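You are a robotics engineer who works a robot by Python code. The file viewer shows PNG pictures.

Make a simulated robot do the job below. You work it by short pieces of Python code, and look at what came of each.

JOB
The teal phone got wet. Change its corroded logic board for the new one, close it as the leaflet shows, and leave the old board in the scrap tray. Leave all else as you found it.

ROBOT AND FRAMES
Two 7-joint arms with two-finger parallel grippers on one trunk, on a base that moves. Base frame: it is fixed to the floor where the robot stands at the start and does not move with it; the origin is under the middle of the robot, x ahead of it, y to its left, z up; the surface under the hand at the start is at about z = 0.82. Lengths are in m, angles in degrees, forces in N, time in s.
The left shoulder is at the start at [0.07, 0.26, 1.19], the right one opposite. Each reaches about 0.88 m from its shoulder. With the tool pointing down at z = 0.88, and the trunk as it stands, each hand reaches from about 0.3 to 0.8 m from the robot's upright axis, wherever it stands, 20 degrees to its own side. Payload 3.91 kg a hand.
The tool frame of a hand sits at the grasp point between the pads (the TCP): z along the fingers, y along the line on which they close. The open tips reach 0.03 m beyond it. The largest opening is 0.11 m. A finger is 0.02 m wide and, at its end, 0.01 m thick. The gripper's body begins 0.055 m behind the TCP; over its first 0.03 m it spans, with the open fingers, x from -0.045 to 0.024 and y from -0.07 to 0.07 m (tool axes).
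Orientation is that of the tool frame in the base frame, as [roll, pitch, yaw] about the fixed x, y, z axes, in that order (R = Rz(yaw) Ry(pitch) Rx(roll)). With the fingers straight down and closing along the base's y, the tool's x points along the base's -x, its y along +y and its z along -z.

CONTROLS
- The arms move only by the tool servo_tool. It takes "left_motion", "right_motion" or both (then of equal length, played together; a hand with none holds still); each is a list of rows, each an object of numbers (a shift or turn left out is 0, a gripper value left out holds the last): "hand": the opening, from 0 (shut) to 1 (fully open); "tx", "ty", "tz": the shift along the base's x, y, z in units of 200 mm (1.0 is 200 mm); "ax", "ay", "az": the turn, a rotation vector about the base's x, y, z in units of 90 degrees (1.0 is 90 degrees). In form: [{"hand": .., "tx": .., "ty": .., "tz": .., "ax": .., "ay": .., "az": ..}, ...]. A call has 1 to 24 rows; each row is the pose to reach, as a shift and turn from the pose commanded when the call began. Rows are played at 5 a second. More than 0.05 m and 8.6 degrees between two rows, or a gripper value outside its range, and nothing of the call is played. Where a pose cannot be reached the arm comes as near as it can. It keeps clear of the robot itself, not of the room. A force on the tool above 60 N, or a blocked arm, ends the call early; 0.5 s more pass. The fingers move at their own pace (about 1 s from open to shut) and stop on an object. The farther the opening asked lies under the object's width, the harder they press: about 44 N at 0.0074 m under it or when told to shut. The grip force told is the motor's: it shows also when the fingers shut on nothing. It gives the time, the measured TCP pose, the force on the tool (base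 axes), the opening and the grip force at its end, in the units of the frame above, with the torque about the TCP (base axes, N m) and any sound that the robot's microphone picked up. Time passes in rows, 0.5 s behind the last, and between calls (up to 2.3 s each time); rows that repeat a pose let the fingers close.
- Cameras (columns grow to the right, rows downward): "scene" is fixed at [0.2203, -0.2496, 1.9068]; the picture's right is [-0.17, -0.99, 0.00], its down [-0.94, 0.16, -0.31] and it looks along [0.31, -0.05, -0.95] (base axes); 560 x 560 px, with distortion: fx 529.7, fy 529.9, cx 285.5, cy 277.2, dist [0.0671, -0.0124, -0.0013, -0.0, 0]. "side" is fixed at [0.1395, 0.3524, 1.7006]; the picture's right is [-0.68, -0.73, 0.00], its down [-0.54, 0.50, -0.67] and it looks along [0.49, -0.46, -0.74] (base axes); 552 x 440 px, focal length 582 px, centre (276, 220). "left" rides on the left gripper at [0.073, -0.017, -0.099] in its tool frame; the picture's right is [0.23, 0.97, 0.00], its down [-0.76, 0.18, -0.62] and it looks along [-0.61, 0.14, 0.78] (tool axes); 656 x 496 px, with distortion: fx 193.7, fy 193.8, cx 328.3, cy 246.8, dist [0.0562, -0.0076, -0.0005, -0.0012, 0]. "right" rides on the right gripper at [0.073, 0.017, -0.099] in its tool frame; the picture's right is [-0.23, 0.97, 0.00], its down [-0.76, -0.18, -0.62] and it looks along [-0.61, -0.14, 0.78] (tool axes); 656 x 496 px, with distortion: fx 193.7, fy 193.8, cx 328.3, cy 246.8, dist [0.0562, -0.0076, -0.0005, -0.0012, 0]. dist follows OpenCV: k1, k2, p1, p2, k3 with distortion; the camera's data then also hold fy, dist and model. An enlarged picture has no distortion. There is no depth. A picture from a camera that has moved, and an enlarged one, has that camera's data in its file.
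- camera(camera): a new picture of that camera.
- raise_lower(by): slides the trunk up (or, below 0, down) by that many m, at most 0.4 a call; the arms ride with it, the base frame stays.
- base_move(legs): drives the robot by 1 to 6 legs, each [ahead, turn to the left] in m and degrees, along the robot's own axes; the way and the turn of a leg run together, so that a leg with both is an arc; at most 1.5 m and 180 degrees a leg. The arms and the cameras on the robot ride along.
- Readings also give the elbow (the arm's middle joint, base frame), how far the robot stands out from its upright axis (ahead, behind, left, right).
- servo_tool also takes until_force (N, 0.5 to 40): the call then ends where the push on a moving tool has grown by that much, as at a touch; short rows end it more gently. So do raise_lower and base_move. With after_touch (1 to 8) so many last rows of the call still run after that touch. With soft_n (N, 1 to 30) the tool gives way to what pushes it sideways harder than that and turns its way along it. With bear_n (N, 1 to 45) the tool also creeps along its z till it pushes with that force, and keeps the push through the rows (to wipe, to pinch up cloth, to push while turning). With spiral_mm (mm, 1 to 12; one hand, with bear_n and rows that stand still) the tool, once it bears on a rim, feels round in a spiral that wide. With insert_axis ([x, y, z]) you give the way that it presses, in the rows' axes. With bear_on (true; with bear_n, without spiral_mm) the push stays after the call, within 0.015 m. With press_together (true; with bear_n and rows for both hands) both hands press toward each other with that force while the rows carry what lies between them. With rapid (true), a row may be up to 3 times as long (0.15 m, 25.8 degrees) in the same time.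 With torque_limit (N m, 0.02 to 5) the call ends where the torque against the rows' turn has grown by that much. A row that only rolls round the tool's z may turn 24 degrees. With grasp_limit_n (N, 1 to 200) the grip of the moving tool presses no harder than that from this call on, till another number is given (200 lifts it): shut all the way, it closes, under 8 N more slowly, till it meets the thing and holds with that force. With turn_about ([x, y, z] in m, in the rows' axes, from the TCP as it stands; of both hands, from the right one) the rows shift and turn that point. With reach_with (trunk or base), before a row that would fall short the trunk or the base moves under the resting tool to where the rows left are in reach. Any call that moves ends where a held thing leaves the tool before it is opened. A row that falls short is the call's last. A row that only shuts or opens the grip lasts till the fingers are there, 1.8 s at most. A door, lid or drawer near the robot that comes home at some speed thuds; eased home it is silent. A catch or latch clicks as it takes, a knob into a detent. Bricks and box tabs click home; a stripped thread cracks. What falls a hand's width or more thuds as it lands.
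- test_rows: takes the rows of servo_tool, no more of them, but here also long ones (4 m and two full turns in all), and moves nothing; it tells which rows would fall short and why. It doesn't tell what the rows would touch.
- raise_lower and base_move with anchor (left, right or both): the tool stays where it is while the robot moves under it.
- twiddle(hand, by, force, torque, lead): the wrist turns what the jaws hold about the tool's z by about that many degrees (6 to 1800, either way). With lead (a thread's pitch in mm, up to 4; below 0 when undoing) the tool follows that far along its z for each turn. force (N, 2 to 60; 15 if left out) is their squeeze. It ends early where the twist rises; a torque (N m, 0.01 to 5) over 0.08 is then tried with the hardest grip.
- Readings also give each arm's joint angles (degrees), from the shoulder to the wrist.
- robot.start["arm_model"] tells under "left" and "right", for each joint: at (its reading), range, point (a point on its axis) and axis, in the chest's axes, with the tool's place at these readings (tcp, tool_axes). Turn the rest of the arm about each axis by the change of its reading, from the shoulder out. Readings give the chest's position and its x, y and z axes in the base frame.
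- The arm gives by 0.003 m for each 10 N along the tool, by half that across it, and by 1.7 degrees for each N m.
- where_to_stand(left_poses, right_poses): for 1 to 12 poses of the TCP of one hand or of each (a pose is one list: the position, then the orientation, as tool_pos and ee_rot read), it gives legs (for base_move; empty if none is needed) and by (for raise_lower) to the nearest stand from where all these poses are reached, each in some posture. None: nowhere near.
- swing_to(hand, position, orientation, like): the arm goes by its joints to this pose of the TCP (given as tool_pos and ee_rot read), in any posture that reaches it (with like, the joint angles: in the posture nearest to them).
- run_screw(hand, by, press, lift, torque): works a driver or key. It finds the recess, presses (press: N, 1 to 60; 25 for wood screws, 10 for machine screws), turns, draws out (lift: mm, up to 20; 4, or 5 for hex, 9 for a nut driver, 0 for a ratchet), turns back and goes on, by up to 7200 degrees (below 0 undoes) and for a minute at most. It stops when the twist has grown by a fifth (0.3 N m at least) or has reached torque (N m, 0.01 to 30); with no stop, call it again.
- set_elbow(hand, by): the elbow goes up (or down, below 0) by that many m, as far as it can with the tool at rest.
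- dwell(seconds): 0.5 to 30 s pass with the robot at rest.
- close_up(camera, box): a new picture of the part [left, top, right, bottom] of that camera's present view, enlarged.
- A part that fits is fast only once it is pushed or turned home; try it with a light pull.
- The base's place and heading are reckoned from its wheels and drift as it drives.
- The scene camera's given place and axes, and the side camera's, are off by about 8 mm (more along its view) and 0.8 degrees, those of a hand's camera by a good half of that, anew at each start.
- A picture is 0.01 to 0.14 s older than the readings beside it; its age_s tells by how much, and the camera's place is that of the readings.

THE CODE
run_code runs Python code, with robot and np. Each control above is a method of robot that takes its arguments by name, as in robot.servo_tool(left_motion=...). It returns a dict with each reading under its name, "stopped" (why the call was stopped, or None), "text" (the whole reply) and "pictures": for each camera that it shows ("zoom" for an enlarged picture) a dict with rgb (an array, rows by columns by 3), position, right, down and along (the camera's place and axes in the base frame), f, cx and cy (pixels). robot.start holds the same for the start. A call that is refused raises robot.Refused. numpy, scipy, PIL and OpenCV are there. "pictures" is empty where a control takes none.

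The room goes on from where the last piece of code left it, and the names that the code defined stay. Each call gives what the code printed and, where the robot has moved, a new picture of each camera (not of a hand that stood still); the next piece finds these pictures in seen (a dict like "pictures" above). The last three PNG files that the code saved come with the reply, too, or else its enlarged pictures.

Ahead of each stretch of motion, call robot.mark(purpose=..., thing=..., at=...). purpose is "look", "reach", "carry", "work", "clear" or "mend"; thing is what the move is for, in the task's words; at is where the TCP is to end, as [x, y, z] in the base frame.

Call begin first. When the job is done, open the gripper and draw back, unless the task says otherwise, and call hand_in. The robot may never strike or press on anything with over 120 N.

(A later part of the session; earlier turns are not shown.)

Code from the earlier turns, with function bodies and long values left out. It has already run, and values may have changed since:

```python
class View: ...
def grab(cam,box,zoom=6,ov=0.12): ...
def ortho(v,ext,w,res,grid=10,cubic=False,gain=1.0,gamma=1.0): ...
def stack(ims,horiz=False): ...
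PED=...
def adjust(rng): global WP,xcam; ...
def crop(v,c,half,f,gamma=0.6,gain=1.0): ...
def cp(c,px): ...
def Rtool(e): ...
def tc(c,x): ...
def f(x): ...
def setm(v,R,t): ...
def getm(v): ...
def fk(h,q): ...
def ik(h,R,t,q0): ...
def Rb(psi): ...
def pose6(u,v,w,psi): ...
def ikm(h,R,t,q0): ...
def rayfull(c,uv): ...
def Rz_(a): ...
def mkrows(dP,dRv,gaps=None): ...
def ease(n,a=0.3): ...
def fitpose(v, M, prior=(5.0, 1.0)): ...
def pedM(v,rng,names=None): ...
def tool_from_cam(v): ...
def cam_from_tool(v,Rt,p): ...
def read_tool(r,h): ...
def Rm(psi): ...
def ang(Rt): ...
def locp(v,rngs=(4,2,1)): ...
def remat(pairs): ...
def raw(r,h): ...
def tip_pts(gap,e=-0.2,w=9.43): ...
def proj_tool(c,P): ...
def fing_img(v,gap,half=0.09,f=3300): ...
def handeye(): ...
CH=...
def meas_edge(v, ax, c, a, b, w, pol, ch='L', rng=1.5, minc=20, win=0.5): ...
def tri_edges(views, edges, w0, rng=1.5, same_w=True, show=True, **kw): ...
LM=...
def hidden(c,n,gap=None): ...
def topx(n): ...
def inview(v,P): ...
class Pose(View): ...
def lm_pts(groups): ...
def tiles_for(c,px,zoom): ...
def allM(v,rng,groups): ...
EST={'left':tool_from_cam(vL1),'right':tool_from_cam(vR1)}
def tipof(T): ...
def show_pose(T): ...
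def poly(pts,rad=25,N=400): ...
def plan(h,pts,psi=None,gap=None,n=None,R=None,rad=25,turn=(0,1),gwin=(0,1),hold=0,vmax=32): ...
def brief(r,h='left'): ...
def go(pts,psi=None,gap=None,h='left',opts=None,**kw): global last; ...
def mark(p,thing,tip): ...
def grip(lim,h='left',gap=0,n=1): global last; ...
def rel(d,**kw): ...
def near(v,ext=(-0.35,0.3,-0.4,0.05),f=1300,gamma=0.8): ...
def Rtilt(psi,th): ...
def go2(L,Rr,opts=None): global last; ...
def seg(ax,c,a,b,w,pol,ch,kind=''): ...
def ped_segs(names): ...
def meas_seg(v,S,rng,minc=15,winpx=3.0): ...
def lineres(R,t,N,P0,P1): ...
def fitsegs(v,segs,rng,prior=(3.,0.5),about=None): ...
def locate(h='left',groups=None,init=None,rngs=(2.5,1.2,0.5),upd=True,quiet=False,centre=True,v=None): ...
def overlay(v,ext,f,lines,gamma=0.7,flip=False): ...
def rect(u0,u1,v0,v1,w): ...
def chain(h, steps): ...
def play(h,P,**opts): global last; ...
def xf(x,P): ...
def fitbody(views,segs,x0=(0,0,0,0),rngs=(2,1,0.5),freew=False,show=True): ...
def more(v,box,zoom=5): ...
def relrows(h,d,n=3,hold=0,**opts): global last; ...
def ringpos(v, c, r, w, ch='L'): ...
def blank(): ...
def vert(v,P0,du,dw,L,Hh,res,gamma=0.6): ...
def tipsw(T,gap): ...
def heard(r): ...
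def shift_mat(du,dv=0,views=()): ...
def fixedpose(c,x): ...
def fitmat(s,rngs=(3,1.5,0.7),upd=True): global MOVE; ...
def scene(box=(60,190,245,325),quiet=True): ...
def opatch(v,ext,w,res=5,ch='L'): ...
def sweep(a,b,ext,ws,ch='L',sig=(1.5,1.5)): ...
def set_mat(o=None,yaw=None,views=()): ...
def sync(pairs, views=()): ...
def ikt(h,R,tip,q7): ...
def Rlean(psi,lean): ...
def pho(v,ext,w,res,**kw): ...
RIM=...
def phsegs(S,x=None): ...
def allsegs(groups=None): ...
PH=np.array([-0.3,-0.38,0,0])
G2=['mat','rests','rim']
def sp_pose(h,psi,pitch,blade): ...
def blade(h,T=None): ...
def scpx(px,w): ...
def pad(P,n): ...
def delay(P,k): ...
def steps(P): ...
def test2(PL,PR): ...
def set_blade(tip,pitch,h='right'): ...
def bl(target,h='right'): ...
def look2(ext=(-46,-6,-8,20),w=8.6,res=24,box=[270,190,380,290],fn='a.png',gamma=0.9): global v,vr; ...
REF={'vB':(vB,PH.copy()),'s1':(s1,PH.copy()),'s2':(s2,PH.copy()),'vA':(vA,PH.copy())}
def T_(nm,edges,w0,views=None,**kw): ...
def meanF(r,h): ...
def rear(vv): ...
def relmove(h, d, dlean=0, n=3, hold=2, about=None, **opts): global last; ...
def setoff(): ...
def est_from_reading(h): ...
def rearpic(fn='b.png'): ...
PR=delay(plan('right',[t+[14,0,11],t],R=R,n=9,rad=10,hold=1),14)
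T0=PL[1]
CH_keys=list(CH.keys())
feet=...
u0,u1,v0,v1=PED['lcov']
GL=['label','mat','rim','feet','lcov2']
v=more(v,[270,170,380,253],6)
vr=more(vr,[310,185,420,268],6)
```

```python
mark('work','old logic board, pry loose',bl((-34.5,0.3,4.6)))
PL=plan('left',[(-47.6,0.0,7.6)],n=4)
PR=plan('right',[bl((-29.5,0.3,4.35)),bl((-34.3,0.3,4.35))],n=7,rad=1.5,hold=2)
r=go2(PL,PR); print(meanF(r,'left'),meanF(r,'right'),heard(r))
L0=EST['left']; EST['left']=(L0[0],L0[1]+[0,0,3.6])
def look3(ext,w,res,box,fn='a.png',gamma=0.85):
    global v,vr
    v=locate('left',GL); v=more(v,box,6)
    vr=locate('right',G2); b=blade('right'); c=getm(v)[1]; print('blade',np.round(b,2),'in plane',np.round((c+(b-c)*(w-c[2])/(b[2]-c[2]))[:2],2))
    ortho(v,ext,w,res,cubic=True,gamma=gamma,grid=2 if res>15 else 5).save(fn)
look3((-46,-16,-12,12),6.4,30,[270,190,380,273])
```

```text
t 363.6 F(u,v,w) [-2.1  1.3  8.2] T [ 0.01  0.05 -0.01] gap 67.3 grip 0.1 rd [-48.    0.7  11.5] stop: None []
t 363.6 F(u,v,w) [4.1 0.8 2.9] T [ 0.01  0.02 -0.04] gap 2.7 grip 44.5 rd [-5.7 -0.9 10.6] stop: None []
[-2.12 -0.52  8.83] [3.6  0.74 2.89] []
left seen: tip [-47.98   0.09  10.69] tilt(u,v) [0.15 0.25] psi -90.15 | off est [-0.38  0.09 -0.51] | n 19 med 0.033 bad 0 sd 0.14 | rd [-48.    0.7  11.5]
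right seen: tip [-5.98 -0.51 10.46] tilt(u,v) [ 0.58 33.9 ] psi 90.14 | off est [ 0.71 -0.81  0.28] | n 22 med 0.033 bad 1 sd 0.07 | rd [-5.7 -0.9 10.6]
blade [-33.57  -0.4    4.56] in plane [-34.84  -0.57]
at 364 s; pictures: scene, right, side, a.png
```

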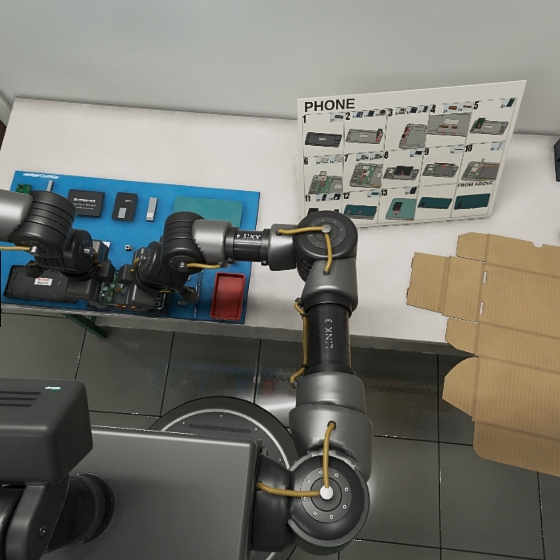

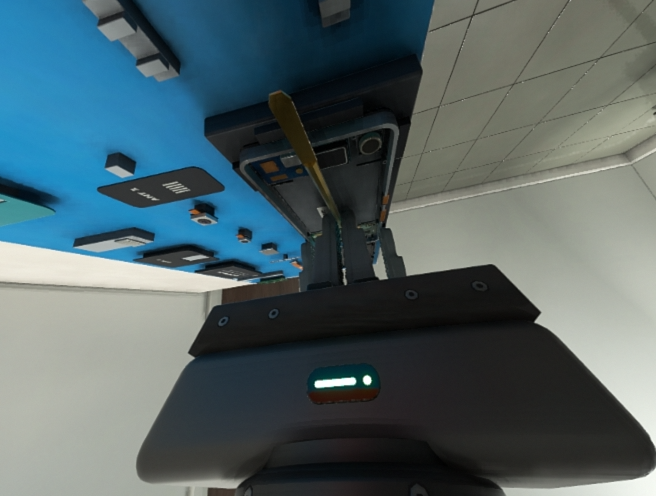

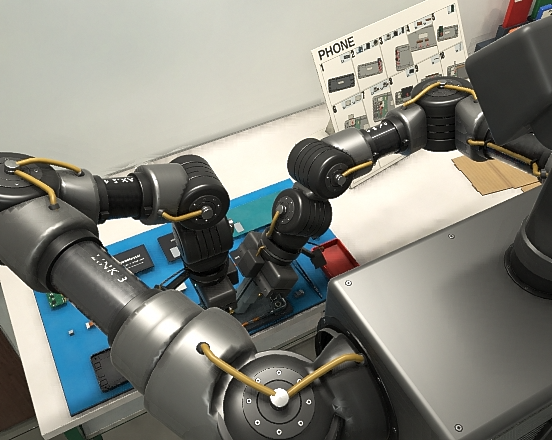

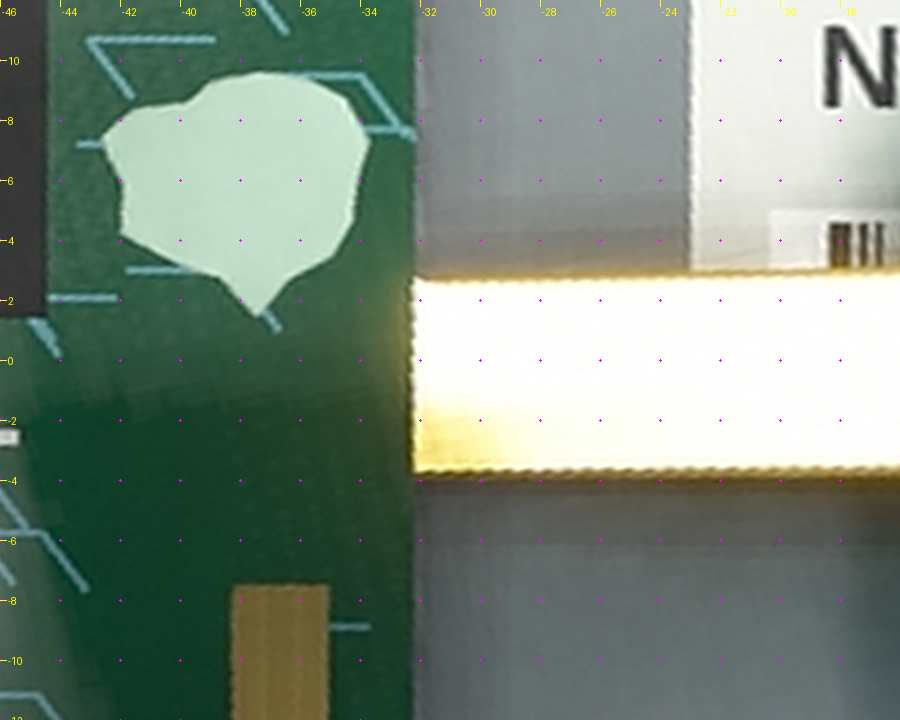

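```python
setoff()
r=relmove('right',(-1.8,0,4.6),n=5,hold=2); est_from_reading('left'); print(meanF(r,'left'),heard(r))
look3((-70,-16,-38,38),7,12,[270,180,380,263])
```

```text
t 365.1 F(u,v,w) [ 0.5 -0.4 -0.2] T [-0.    0.01 -0.01] gap 2.7 grip 44.0 rd [-7.7  1.4 15. ] stop: None ['heard: pop']
meanF [-0.25 -0.68 -0.38]
[-0.45 -0.41  7.97] ['heard: pop']
left seen: tip [-47.98   0.11  10.67] tilt(u,v) [0.16 0.21] psi -90.15 | off est [-0.02 -0.08 -0.02] | n 19 med 0.032 bad 0 sd 0.14 | rd [-48.    0.8  11.5]
right seen: tip [-8.57 -0.36 13.53] tilt(u,v) [ 0.53 33.75] psi 90.17 | off est [-0.57 -2.07 -1.36] | n 22 med 0.041 bad 0 sd 0.08 | rd [-7.7  1.4 15. ]
blade [-36.15  -0.28   7.55] in plane [-35.77  -0.22]
at 365 s; pictures: scene, right, side, a.png
```

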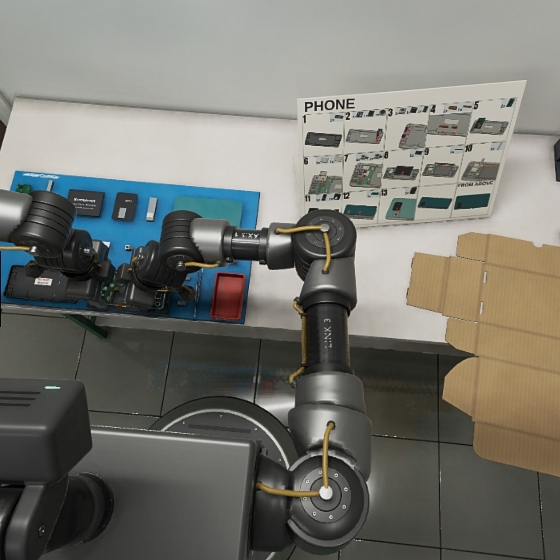

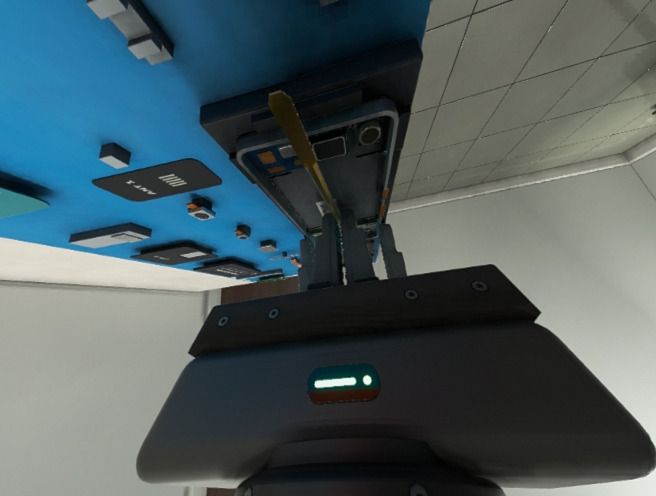

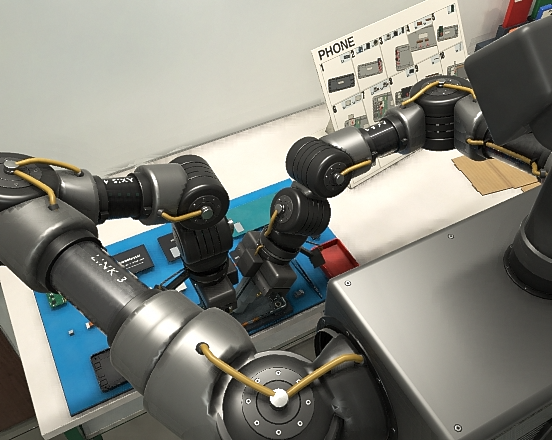

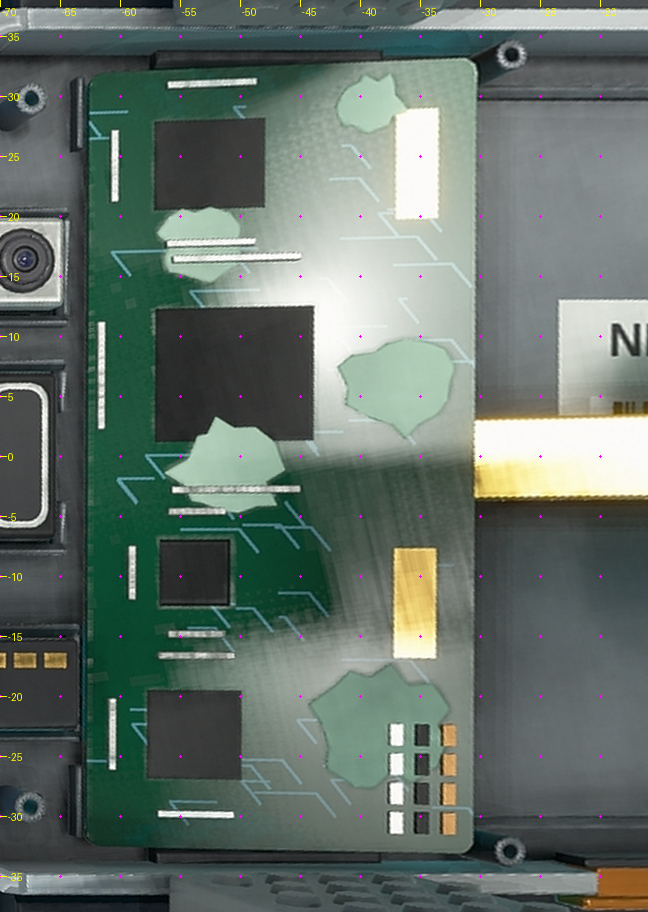

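```python
R,t=sp_pose('right',90,3,(-39.5,-0.2,13.6))
PR=plan('right',[t],R=R,n=7,hold=1)
L0=EST['left']; EST['left']=(L0[0],L0[1]+[0.2,0,-3.2])
PL=delay(plan('left',[(-47.8,0.05,12),(-45.8,0.05,12.2)],psi=-90,n=4,rad=1),3)
mark('work','old logic board, tilt up',t)
r=go2(PL,PR); print(meanF(r,'left'),meanF(r,'right'),heard(r))
look3((-70,-16,-40,40),13,12,[270,180,380,263])
```

```text
t 366.8 F(u,v,w) [-0.6 -0.8  0.6] T [ 0.03 -0.02  0.01] gap 67.4 grip 0.1 rd [-44.2   0.4  13.3] stop: None []
t 366.8 F(u,v,w) [ 0.5 -0.5 -0.3] T [0.05 0.02 0.01] gap 2.7 grip 44.6 rd [-9.9  0.3 16.8] stop: None []
None None []
left seen: tip [-45.61  -0.21  13.18] tilt(u,v) [0.03 0.11] psi -90.20 | off est [ 0.19 -0.26  0.98] | n 24 med 0.045 bad 0 sd 0.09 | rd [-44.2   0.4  13.3]
right seen: tip [-10.72  -0.89  16.21] tilt(u,v) [-0.26 43.37] psi 89.95 | off est [ 0.6  -0.75  1.15] | n 20 med 0.044 bad 2 sd 0.04 | rd [-9.9  0.3 16.8]
blade [-38.91  -1.04  14.93] in plane [-37.61  -0.86]
at 367 s; pictures: scene, right, side, a.png
```

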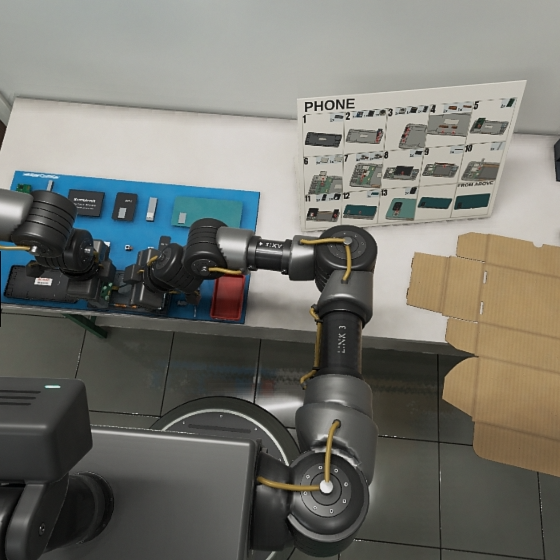

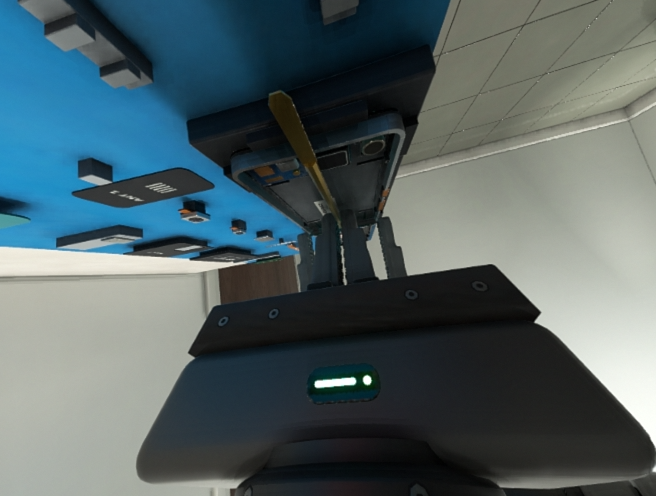

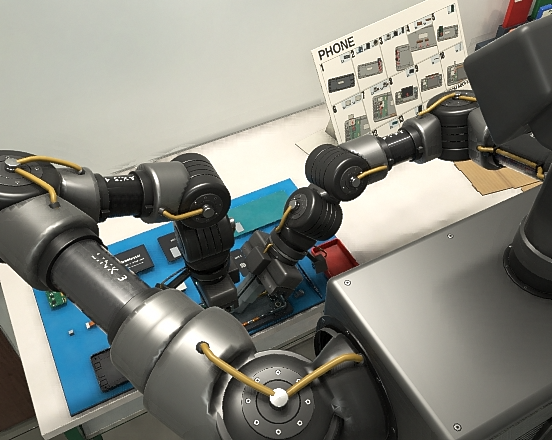

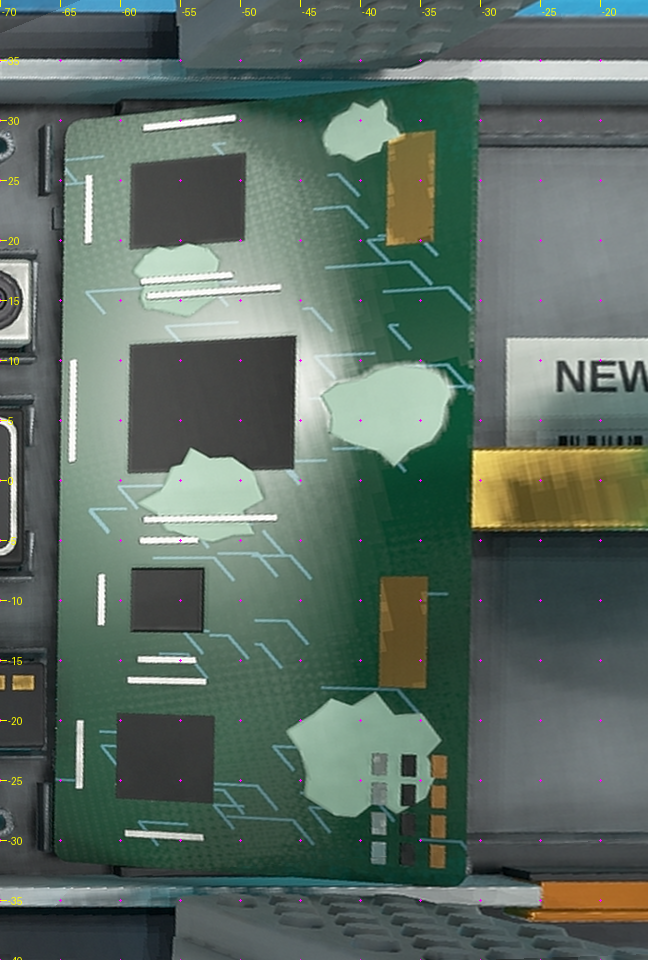

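```python
mark('reach','old logic board',(-45.3,-0.4,11.9))
rows,T=plan('left',[(-45.2,-0.4,11.8)],n=2,hold=0)
rows+= [dict(rows[-1],hand=0.0)]
r=play('left',(rows,T),grasp_limit_n=15)
v=locate('left',GL); v=more(v,[270,180,380,263],6)
ortho(v,(-70,-16,-40,40),13,10,cubic=True,gamma=0.85,grid=5).save('a.png')
s_=REF['s3'][0]
ims=[ortho(s_,(150,260,-60,80),w_,5,grid=10,cubic=True) for w_ in (8,-6)]
stack(ims,True).save('b.png')
```

```text
t 368.5 F(u,v,w) [-0.3 -0.5  0.1] T [-0.04 -0.04  0.01] gap 64.2 grip 12.9 rd [-44.5   0.2  12.4] stop: None []
left seen: tip [-45.2   -0.59  11.31] tilt(u,v) [0.06 0.15] psi -89.99 | off est [ 0.   -0.19 -0.49] | n 20 med 0.042 bad 1 sd 0.14 | rd [-44.5   0.2  12.4]
at 368 s; pictures: scene, left, side, a.png, b.png
```

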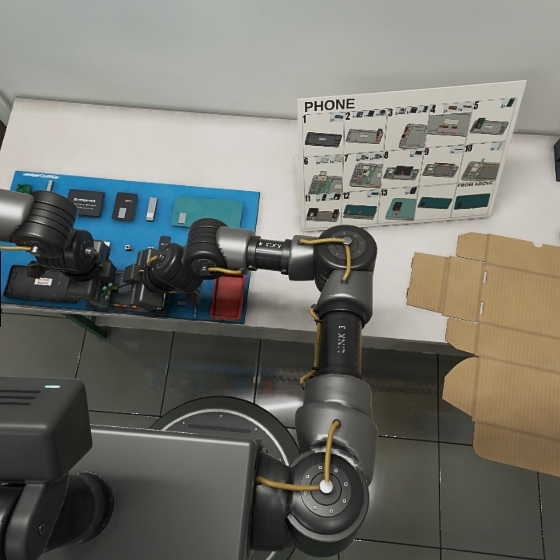

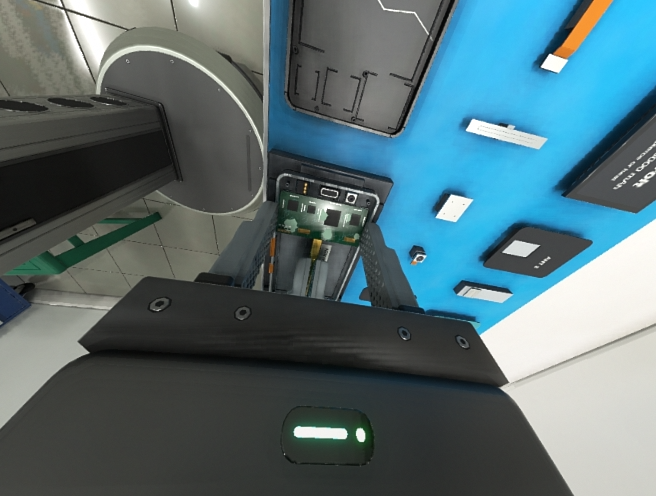

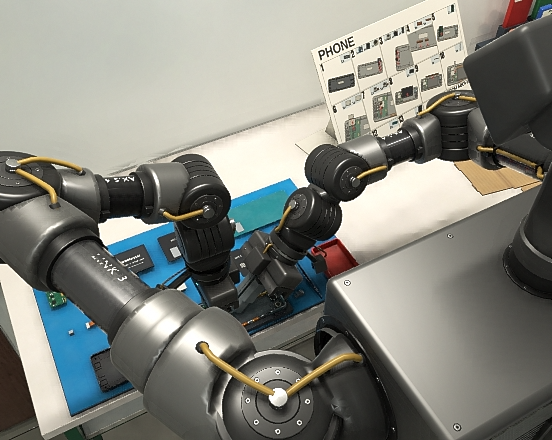

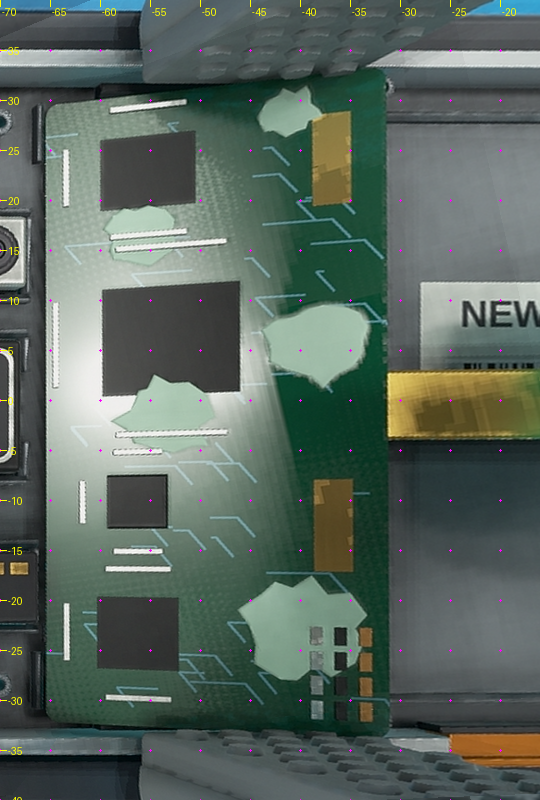

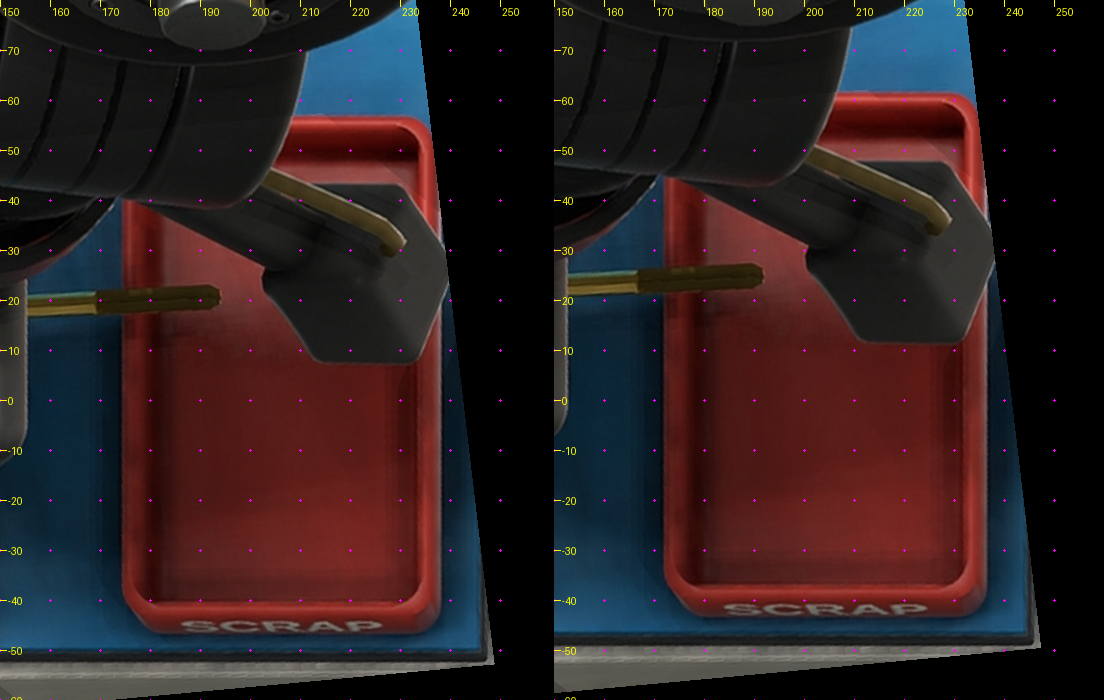

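```python
PR=plan('right',[(20,-1,22),(90,-3,55),(335,-10,75)],R=Rlean(90,30),n=19,rad=40)
PL=delay(plan('left',[(-45.0,-0.6,30),(208,7.2,36),(208,7.2,21)],psi=-90,n=21,rad=16,hold=1),2)
test2(PL,PR)
```

```text
(24, np.float64(18.8), np.float64(0.01)) (19, np.float64(26.3), np.float64(1.01)) every row is in reach
at 368 s; pictures: scene, side
```

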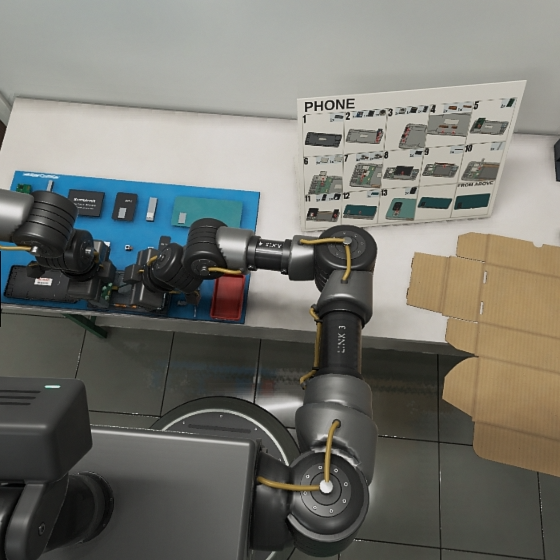

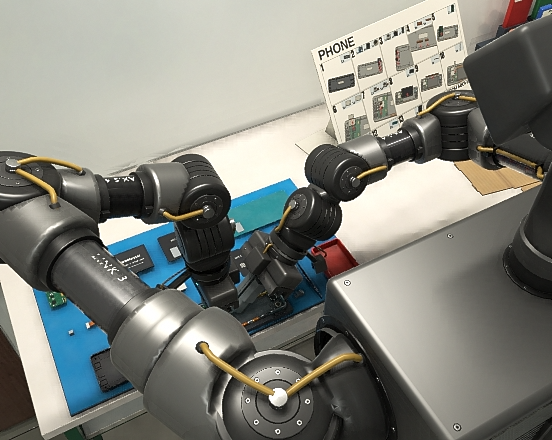

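```python
mark('carry','old logic board, to the scrap tray',(208,7.2,0.6))
r=go2(PL,PR)
v=locate('left',GL+['rests']); 
for b in ([220,170,340,260],[320,170,440,260],[220,230,340,320],[320,230,440,320]): v=more(v,b,5.4)
ims=[ortho(v,(160,245,-55,70),w_,7,grid=10,cubic=True,gamma=0.8) for w_ in (8,-6)]
stack(ims,True).save('a.png')
```

```text
t 373.3 F(u,v,w) [-0.5  0.4 -0.1] T [-0.01  0.01  0.02] gap 64.2 grip 13.1 rd [208.4   9.   21.8] stop: None []
t 373.3 F(u,v,w) [ 0.3  0.4 -0.2] T [-0.01 -0.   -0.04] gap 2.7 grip 44.0 rd [333.8 -10.   75.2] stop: None []
left seen: tip [208.08   7.46  20.99] tilt(u,v) [ 0.16 -0.5 ] psi -89.93 | off est [ 0.08  0.26 -0.01] | n 17 med 0.035 bad 1 sd 0.33 | rd [208.4   9.   21.8]
at 373 s; pictures: scene, right, left, side, a.png
```

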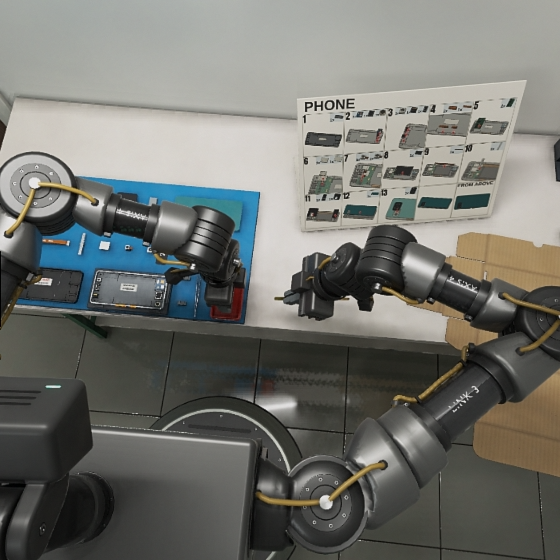

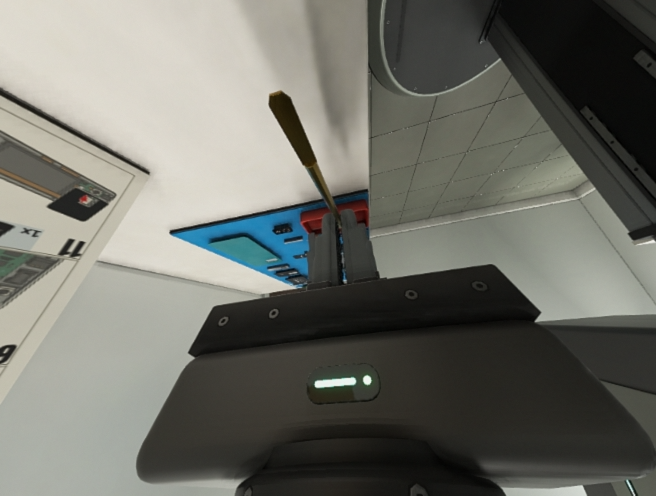

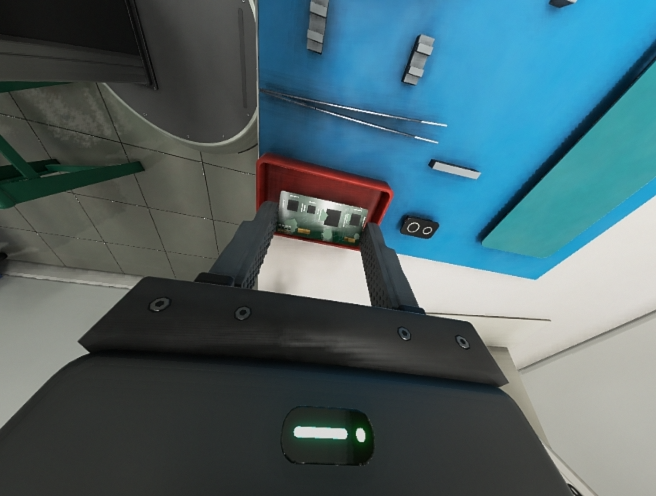

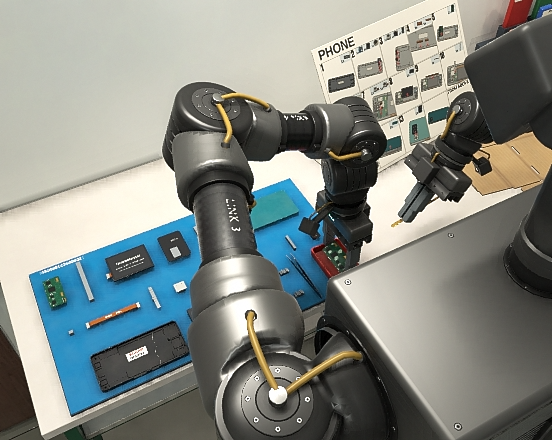

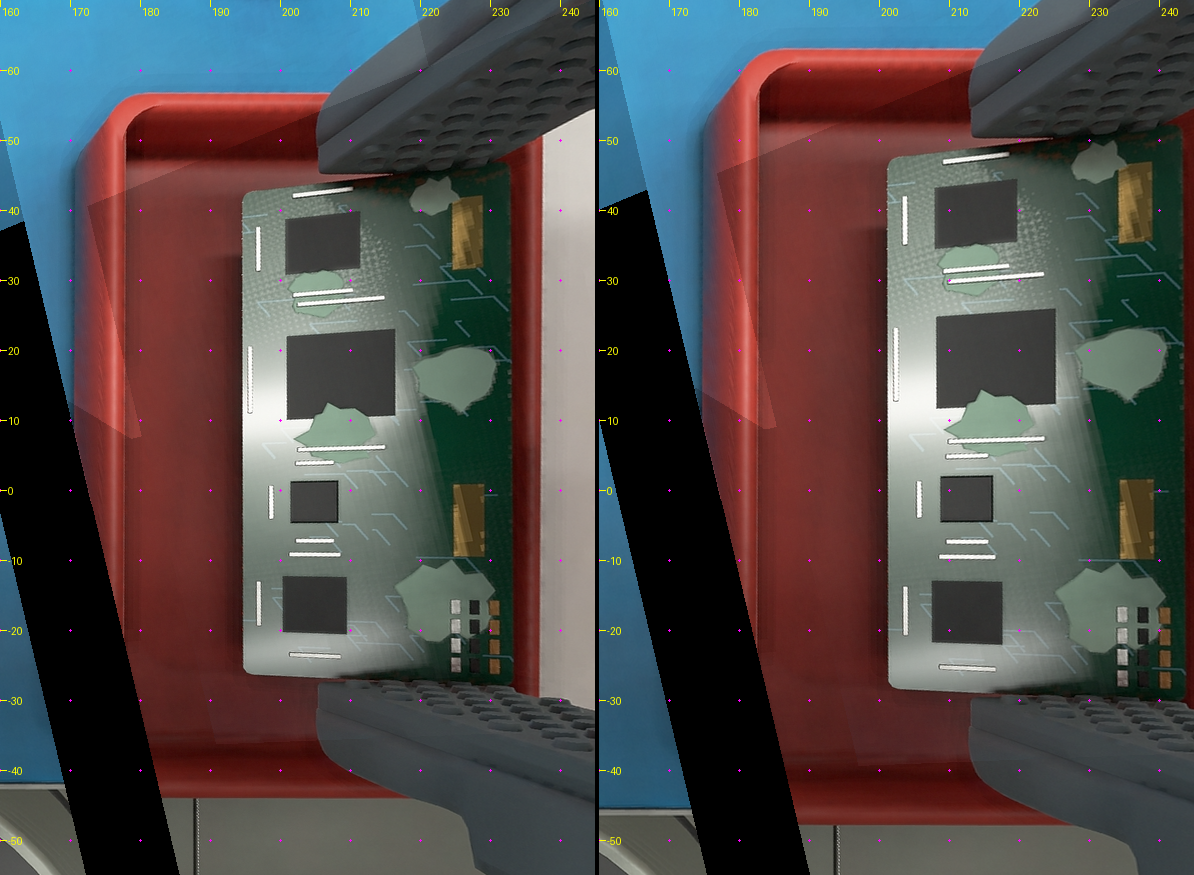

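```python
r=go([(207.5,6.5,16),(207.5,6.5,0.4)],n=6,rad=3,hold=0,opts=dict(until_force=2.5))
if r['stopped'] is None or tipof(read_tool(r,'left'))[2]<4:
    mark('clear','old logic board',(207.5,6.5,25))
    r=grip(200,'left',68.5); print(heard(r))
v=locate('left',GL+['rests']); 
for b in ([220,170,340,260],[320,170,440,260],[220,230,340,320],[320,230,440,320]): v=more(v,b,5.4)
ortho(v,(160,245,-55,70),-5,7,grid=10,cubic=True,gamma=0.8).save('a.png')
```

```text
t 375.1 F(u,v,w) [-0.5  0.2 -0.2] T [0.01 0.   0.04] gap 64.2 grip 12.6 rd [209.    8.4   2.8] stop: stopped in row 6 (left hand): the force on the tool changed by as much as was asked; the commanded pose now lies on the row's line, as far along as the tool got ["stopped in row 6 (left hand): the force on the tool changed by as much as was asked; the commanded pose now lies on the row's line, as far along as the tool got"]
t 375.7 F(u,v,w) [-0.2  0.1  0. ] T [0. 0. 0.] gap 68.1 grip 0.1 rd [208.    8.1   3.2] stop: None []
[]
left seen: tip [206.62   6.53   2.16] tilt(u,v) [ 0.17 -0.32] psi -89.94 | off est [-2.34 -1.89 -0.67] | n 16 med 0.027 bad 1 sd 0.34 | rd [208.    8.1   3.2]
at 376 s; pictures: scene, left, side, a.png
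```

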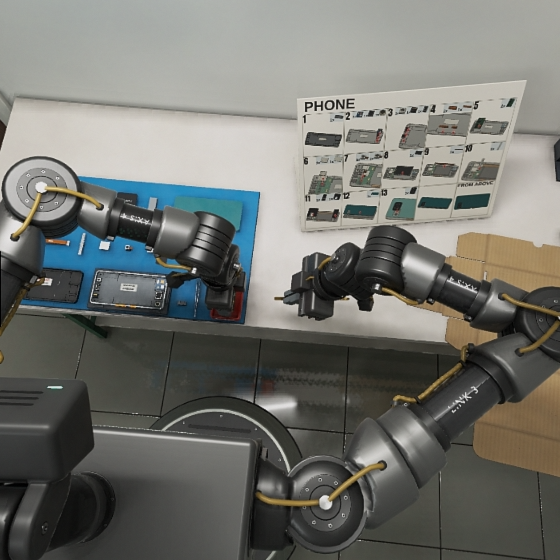

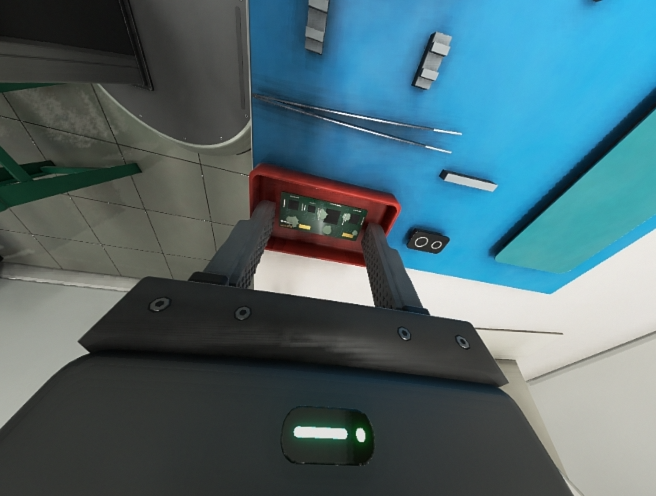

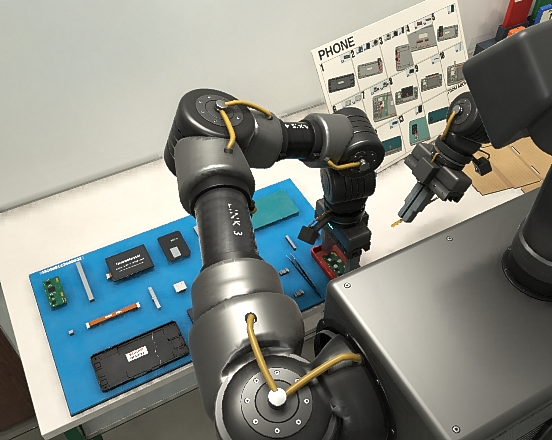

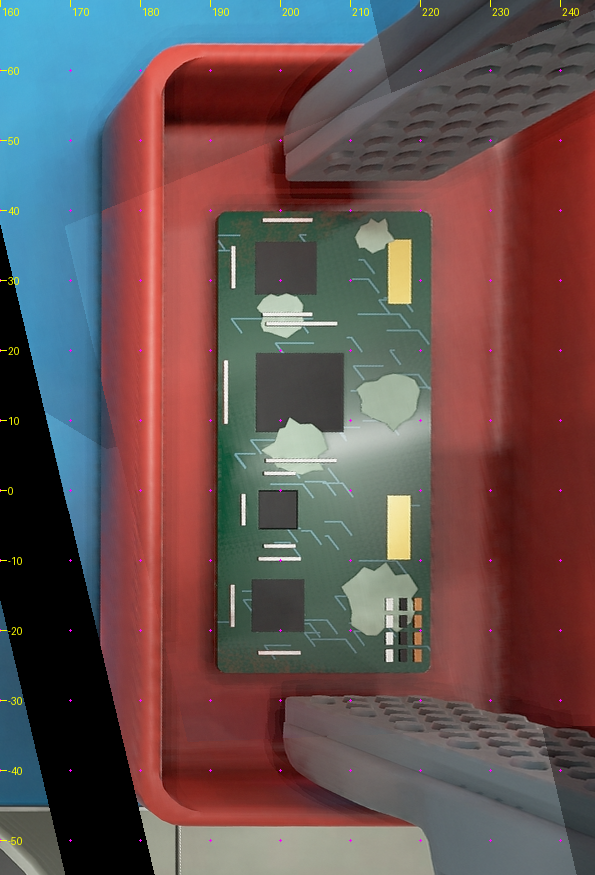

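```python
P=plan('left',[(206.6,6.5,45),(-279.6,189.6,40),(-279.6,189.6,8)],psi=-180,gap=36,n=23,rad=30,turn=(0.06,0.94),gwin=(0.1,0.6),hold=1)
print(steps(P),robot.test_rows(left_motion=P[0])['text'][:400])
```

```text
(24, np.float64(35.6), np.float64(6.36)) every row is in reach
at 376 s; pictures: scene, side
```

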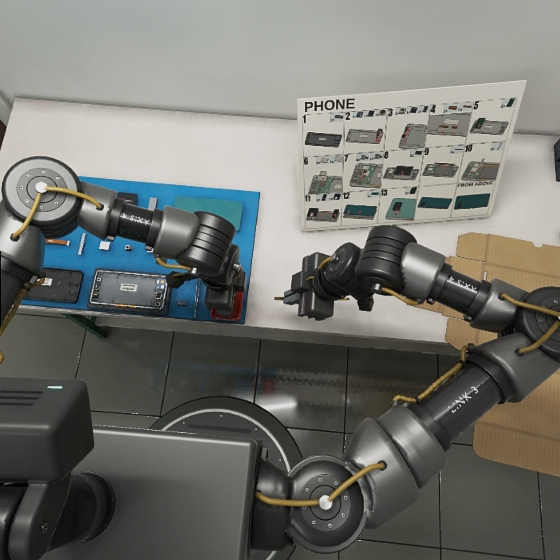

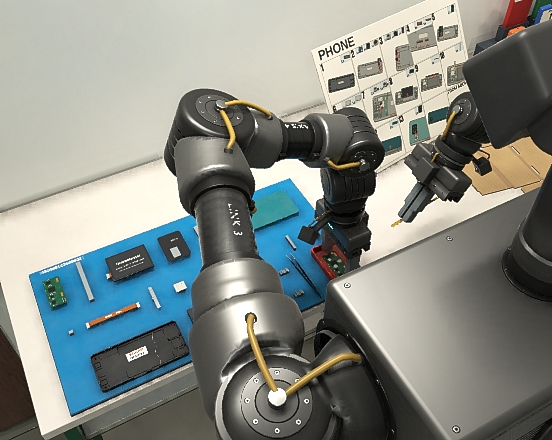

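```python
s=scene(box=(0,165,200,325),quiet=False)
ortho(s,(-320,-200,130,265),0.5,7,grid=10,cubic=True).save('a.png')
```

```text
(array([5.558 , 0.439 , 0.4187]), 9, np.float64(0.03149735627911355))
at 376 s; pictures: a.png
```

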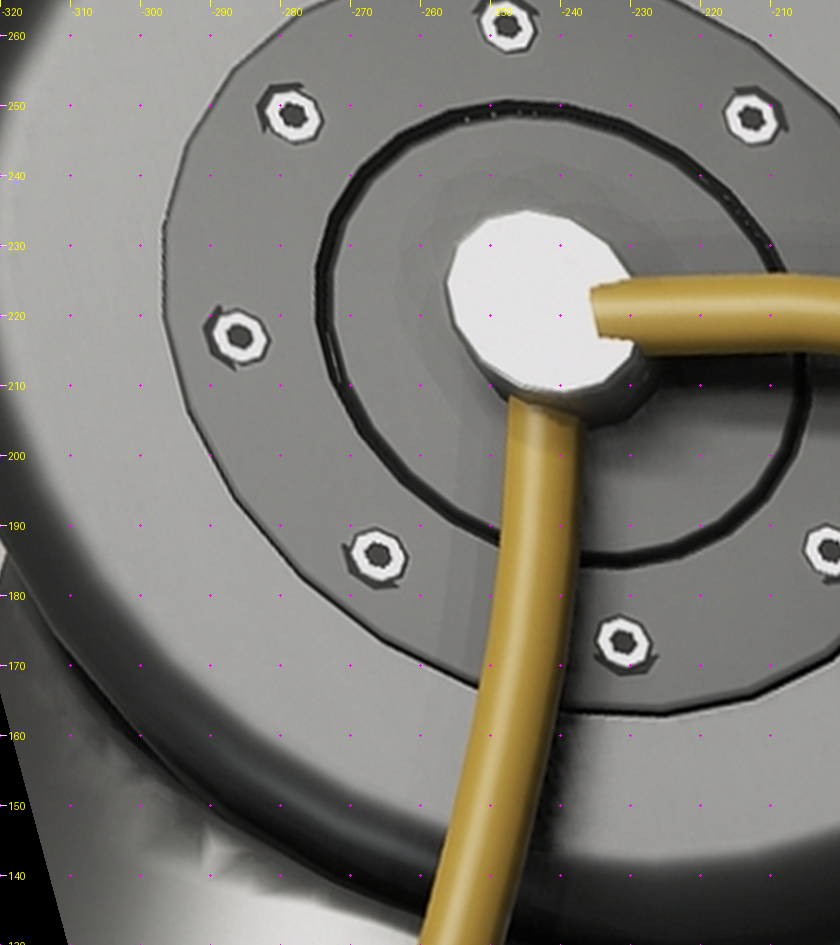

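```python
mark('reach','new logic board',(-279.6,189.6,0.4))
r=play('left',P)
v=View('left',grab('left',[130,60,530,300],3.5).tiles+grab('left',[250,110,390,260],6).tiles); cam_from_tool(v,*EST['left'])
ortho(v,(-330,-170,140,270),0.5,7,grid=10,cubic=True).save('a.png')
for k in ('s1','s2','s3','s4'):
    ortho(REF[k][0],(-330,-170,140,270),0.5,3,grid=20).save(k+'.png')
from PIL import Image
stack([stack([Image.open(k+'.png') for k in ('s1','s2')],True),stack([Image.open(k+'.png') for k in ('s3','s4')],True)]).save('b.png')
ortho(v,(-330,-170,140,270),0.5,7,grid=10,cubic=True).save('a.png')
```

```text
t 380.8 F(u,v,w) [ 0.  -0.5 -0.6] T [-0.03 -0.01  0.01] gap 36.3 grip 0.0 rd [-278.3  192.4    8.9] stop: None []
at 381 s; pictures: scene, left, side, s4.png, b.png, a.png
```

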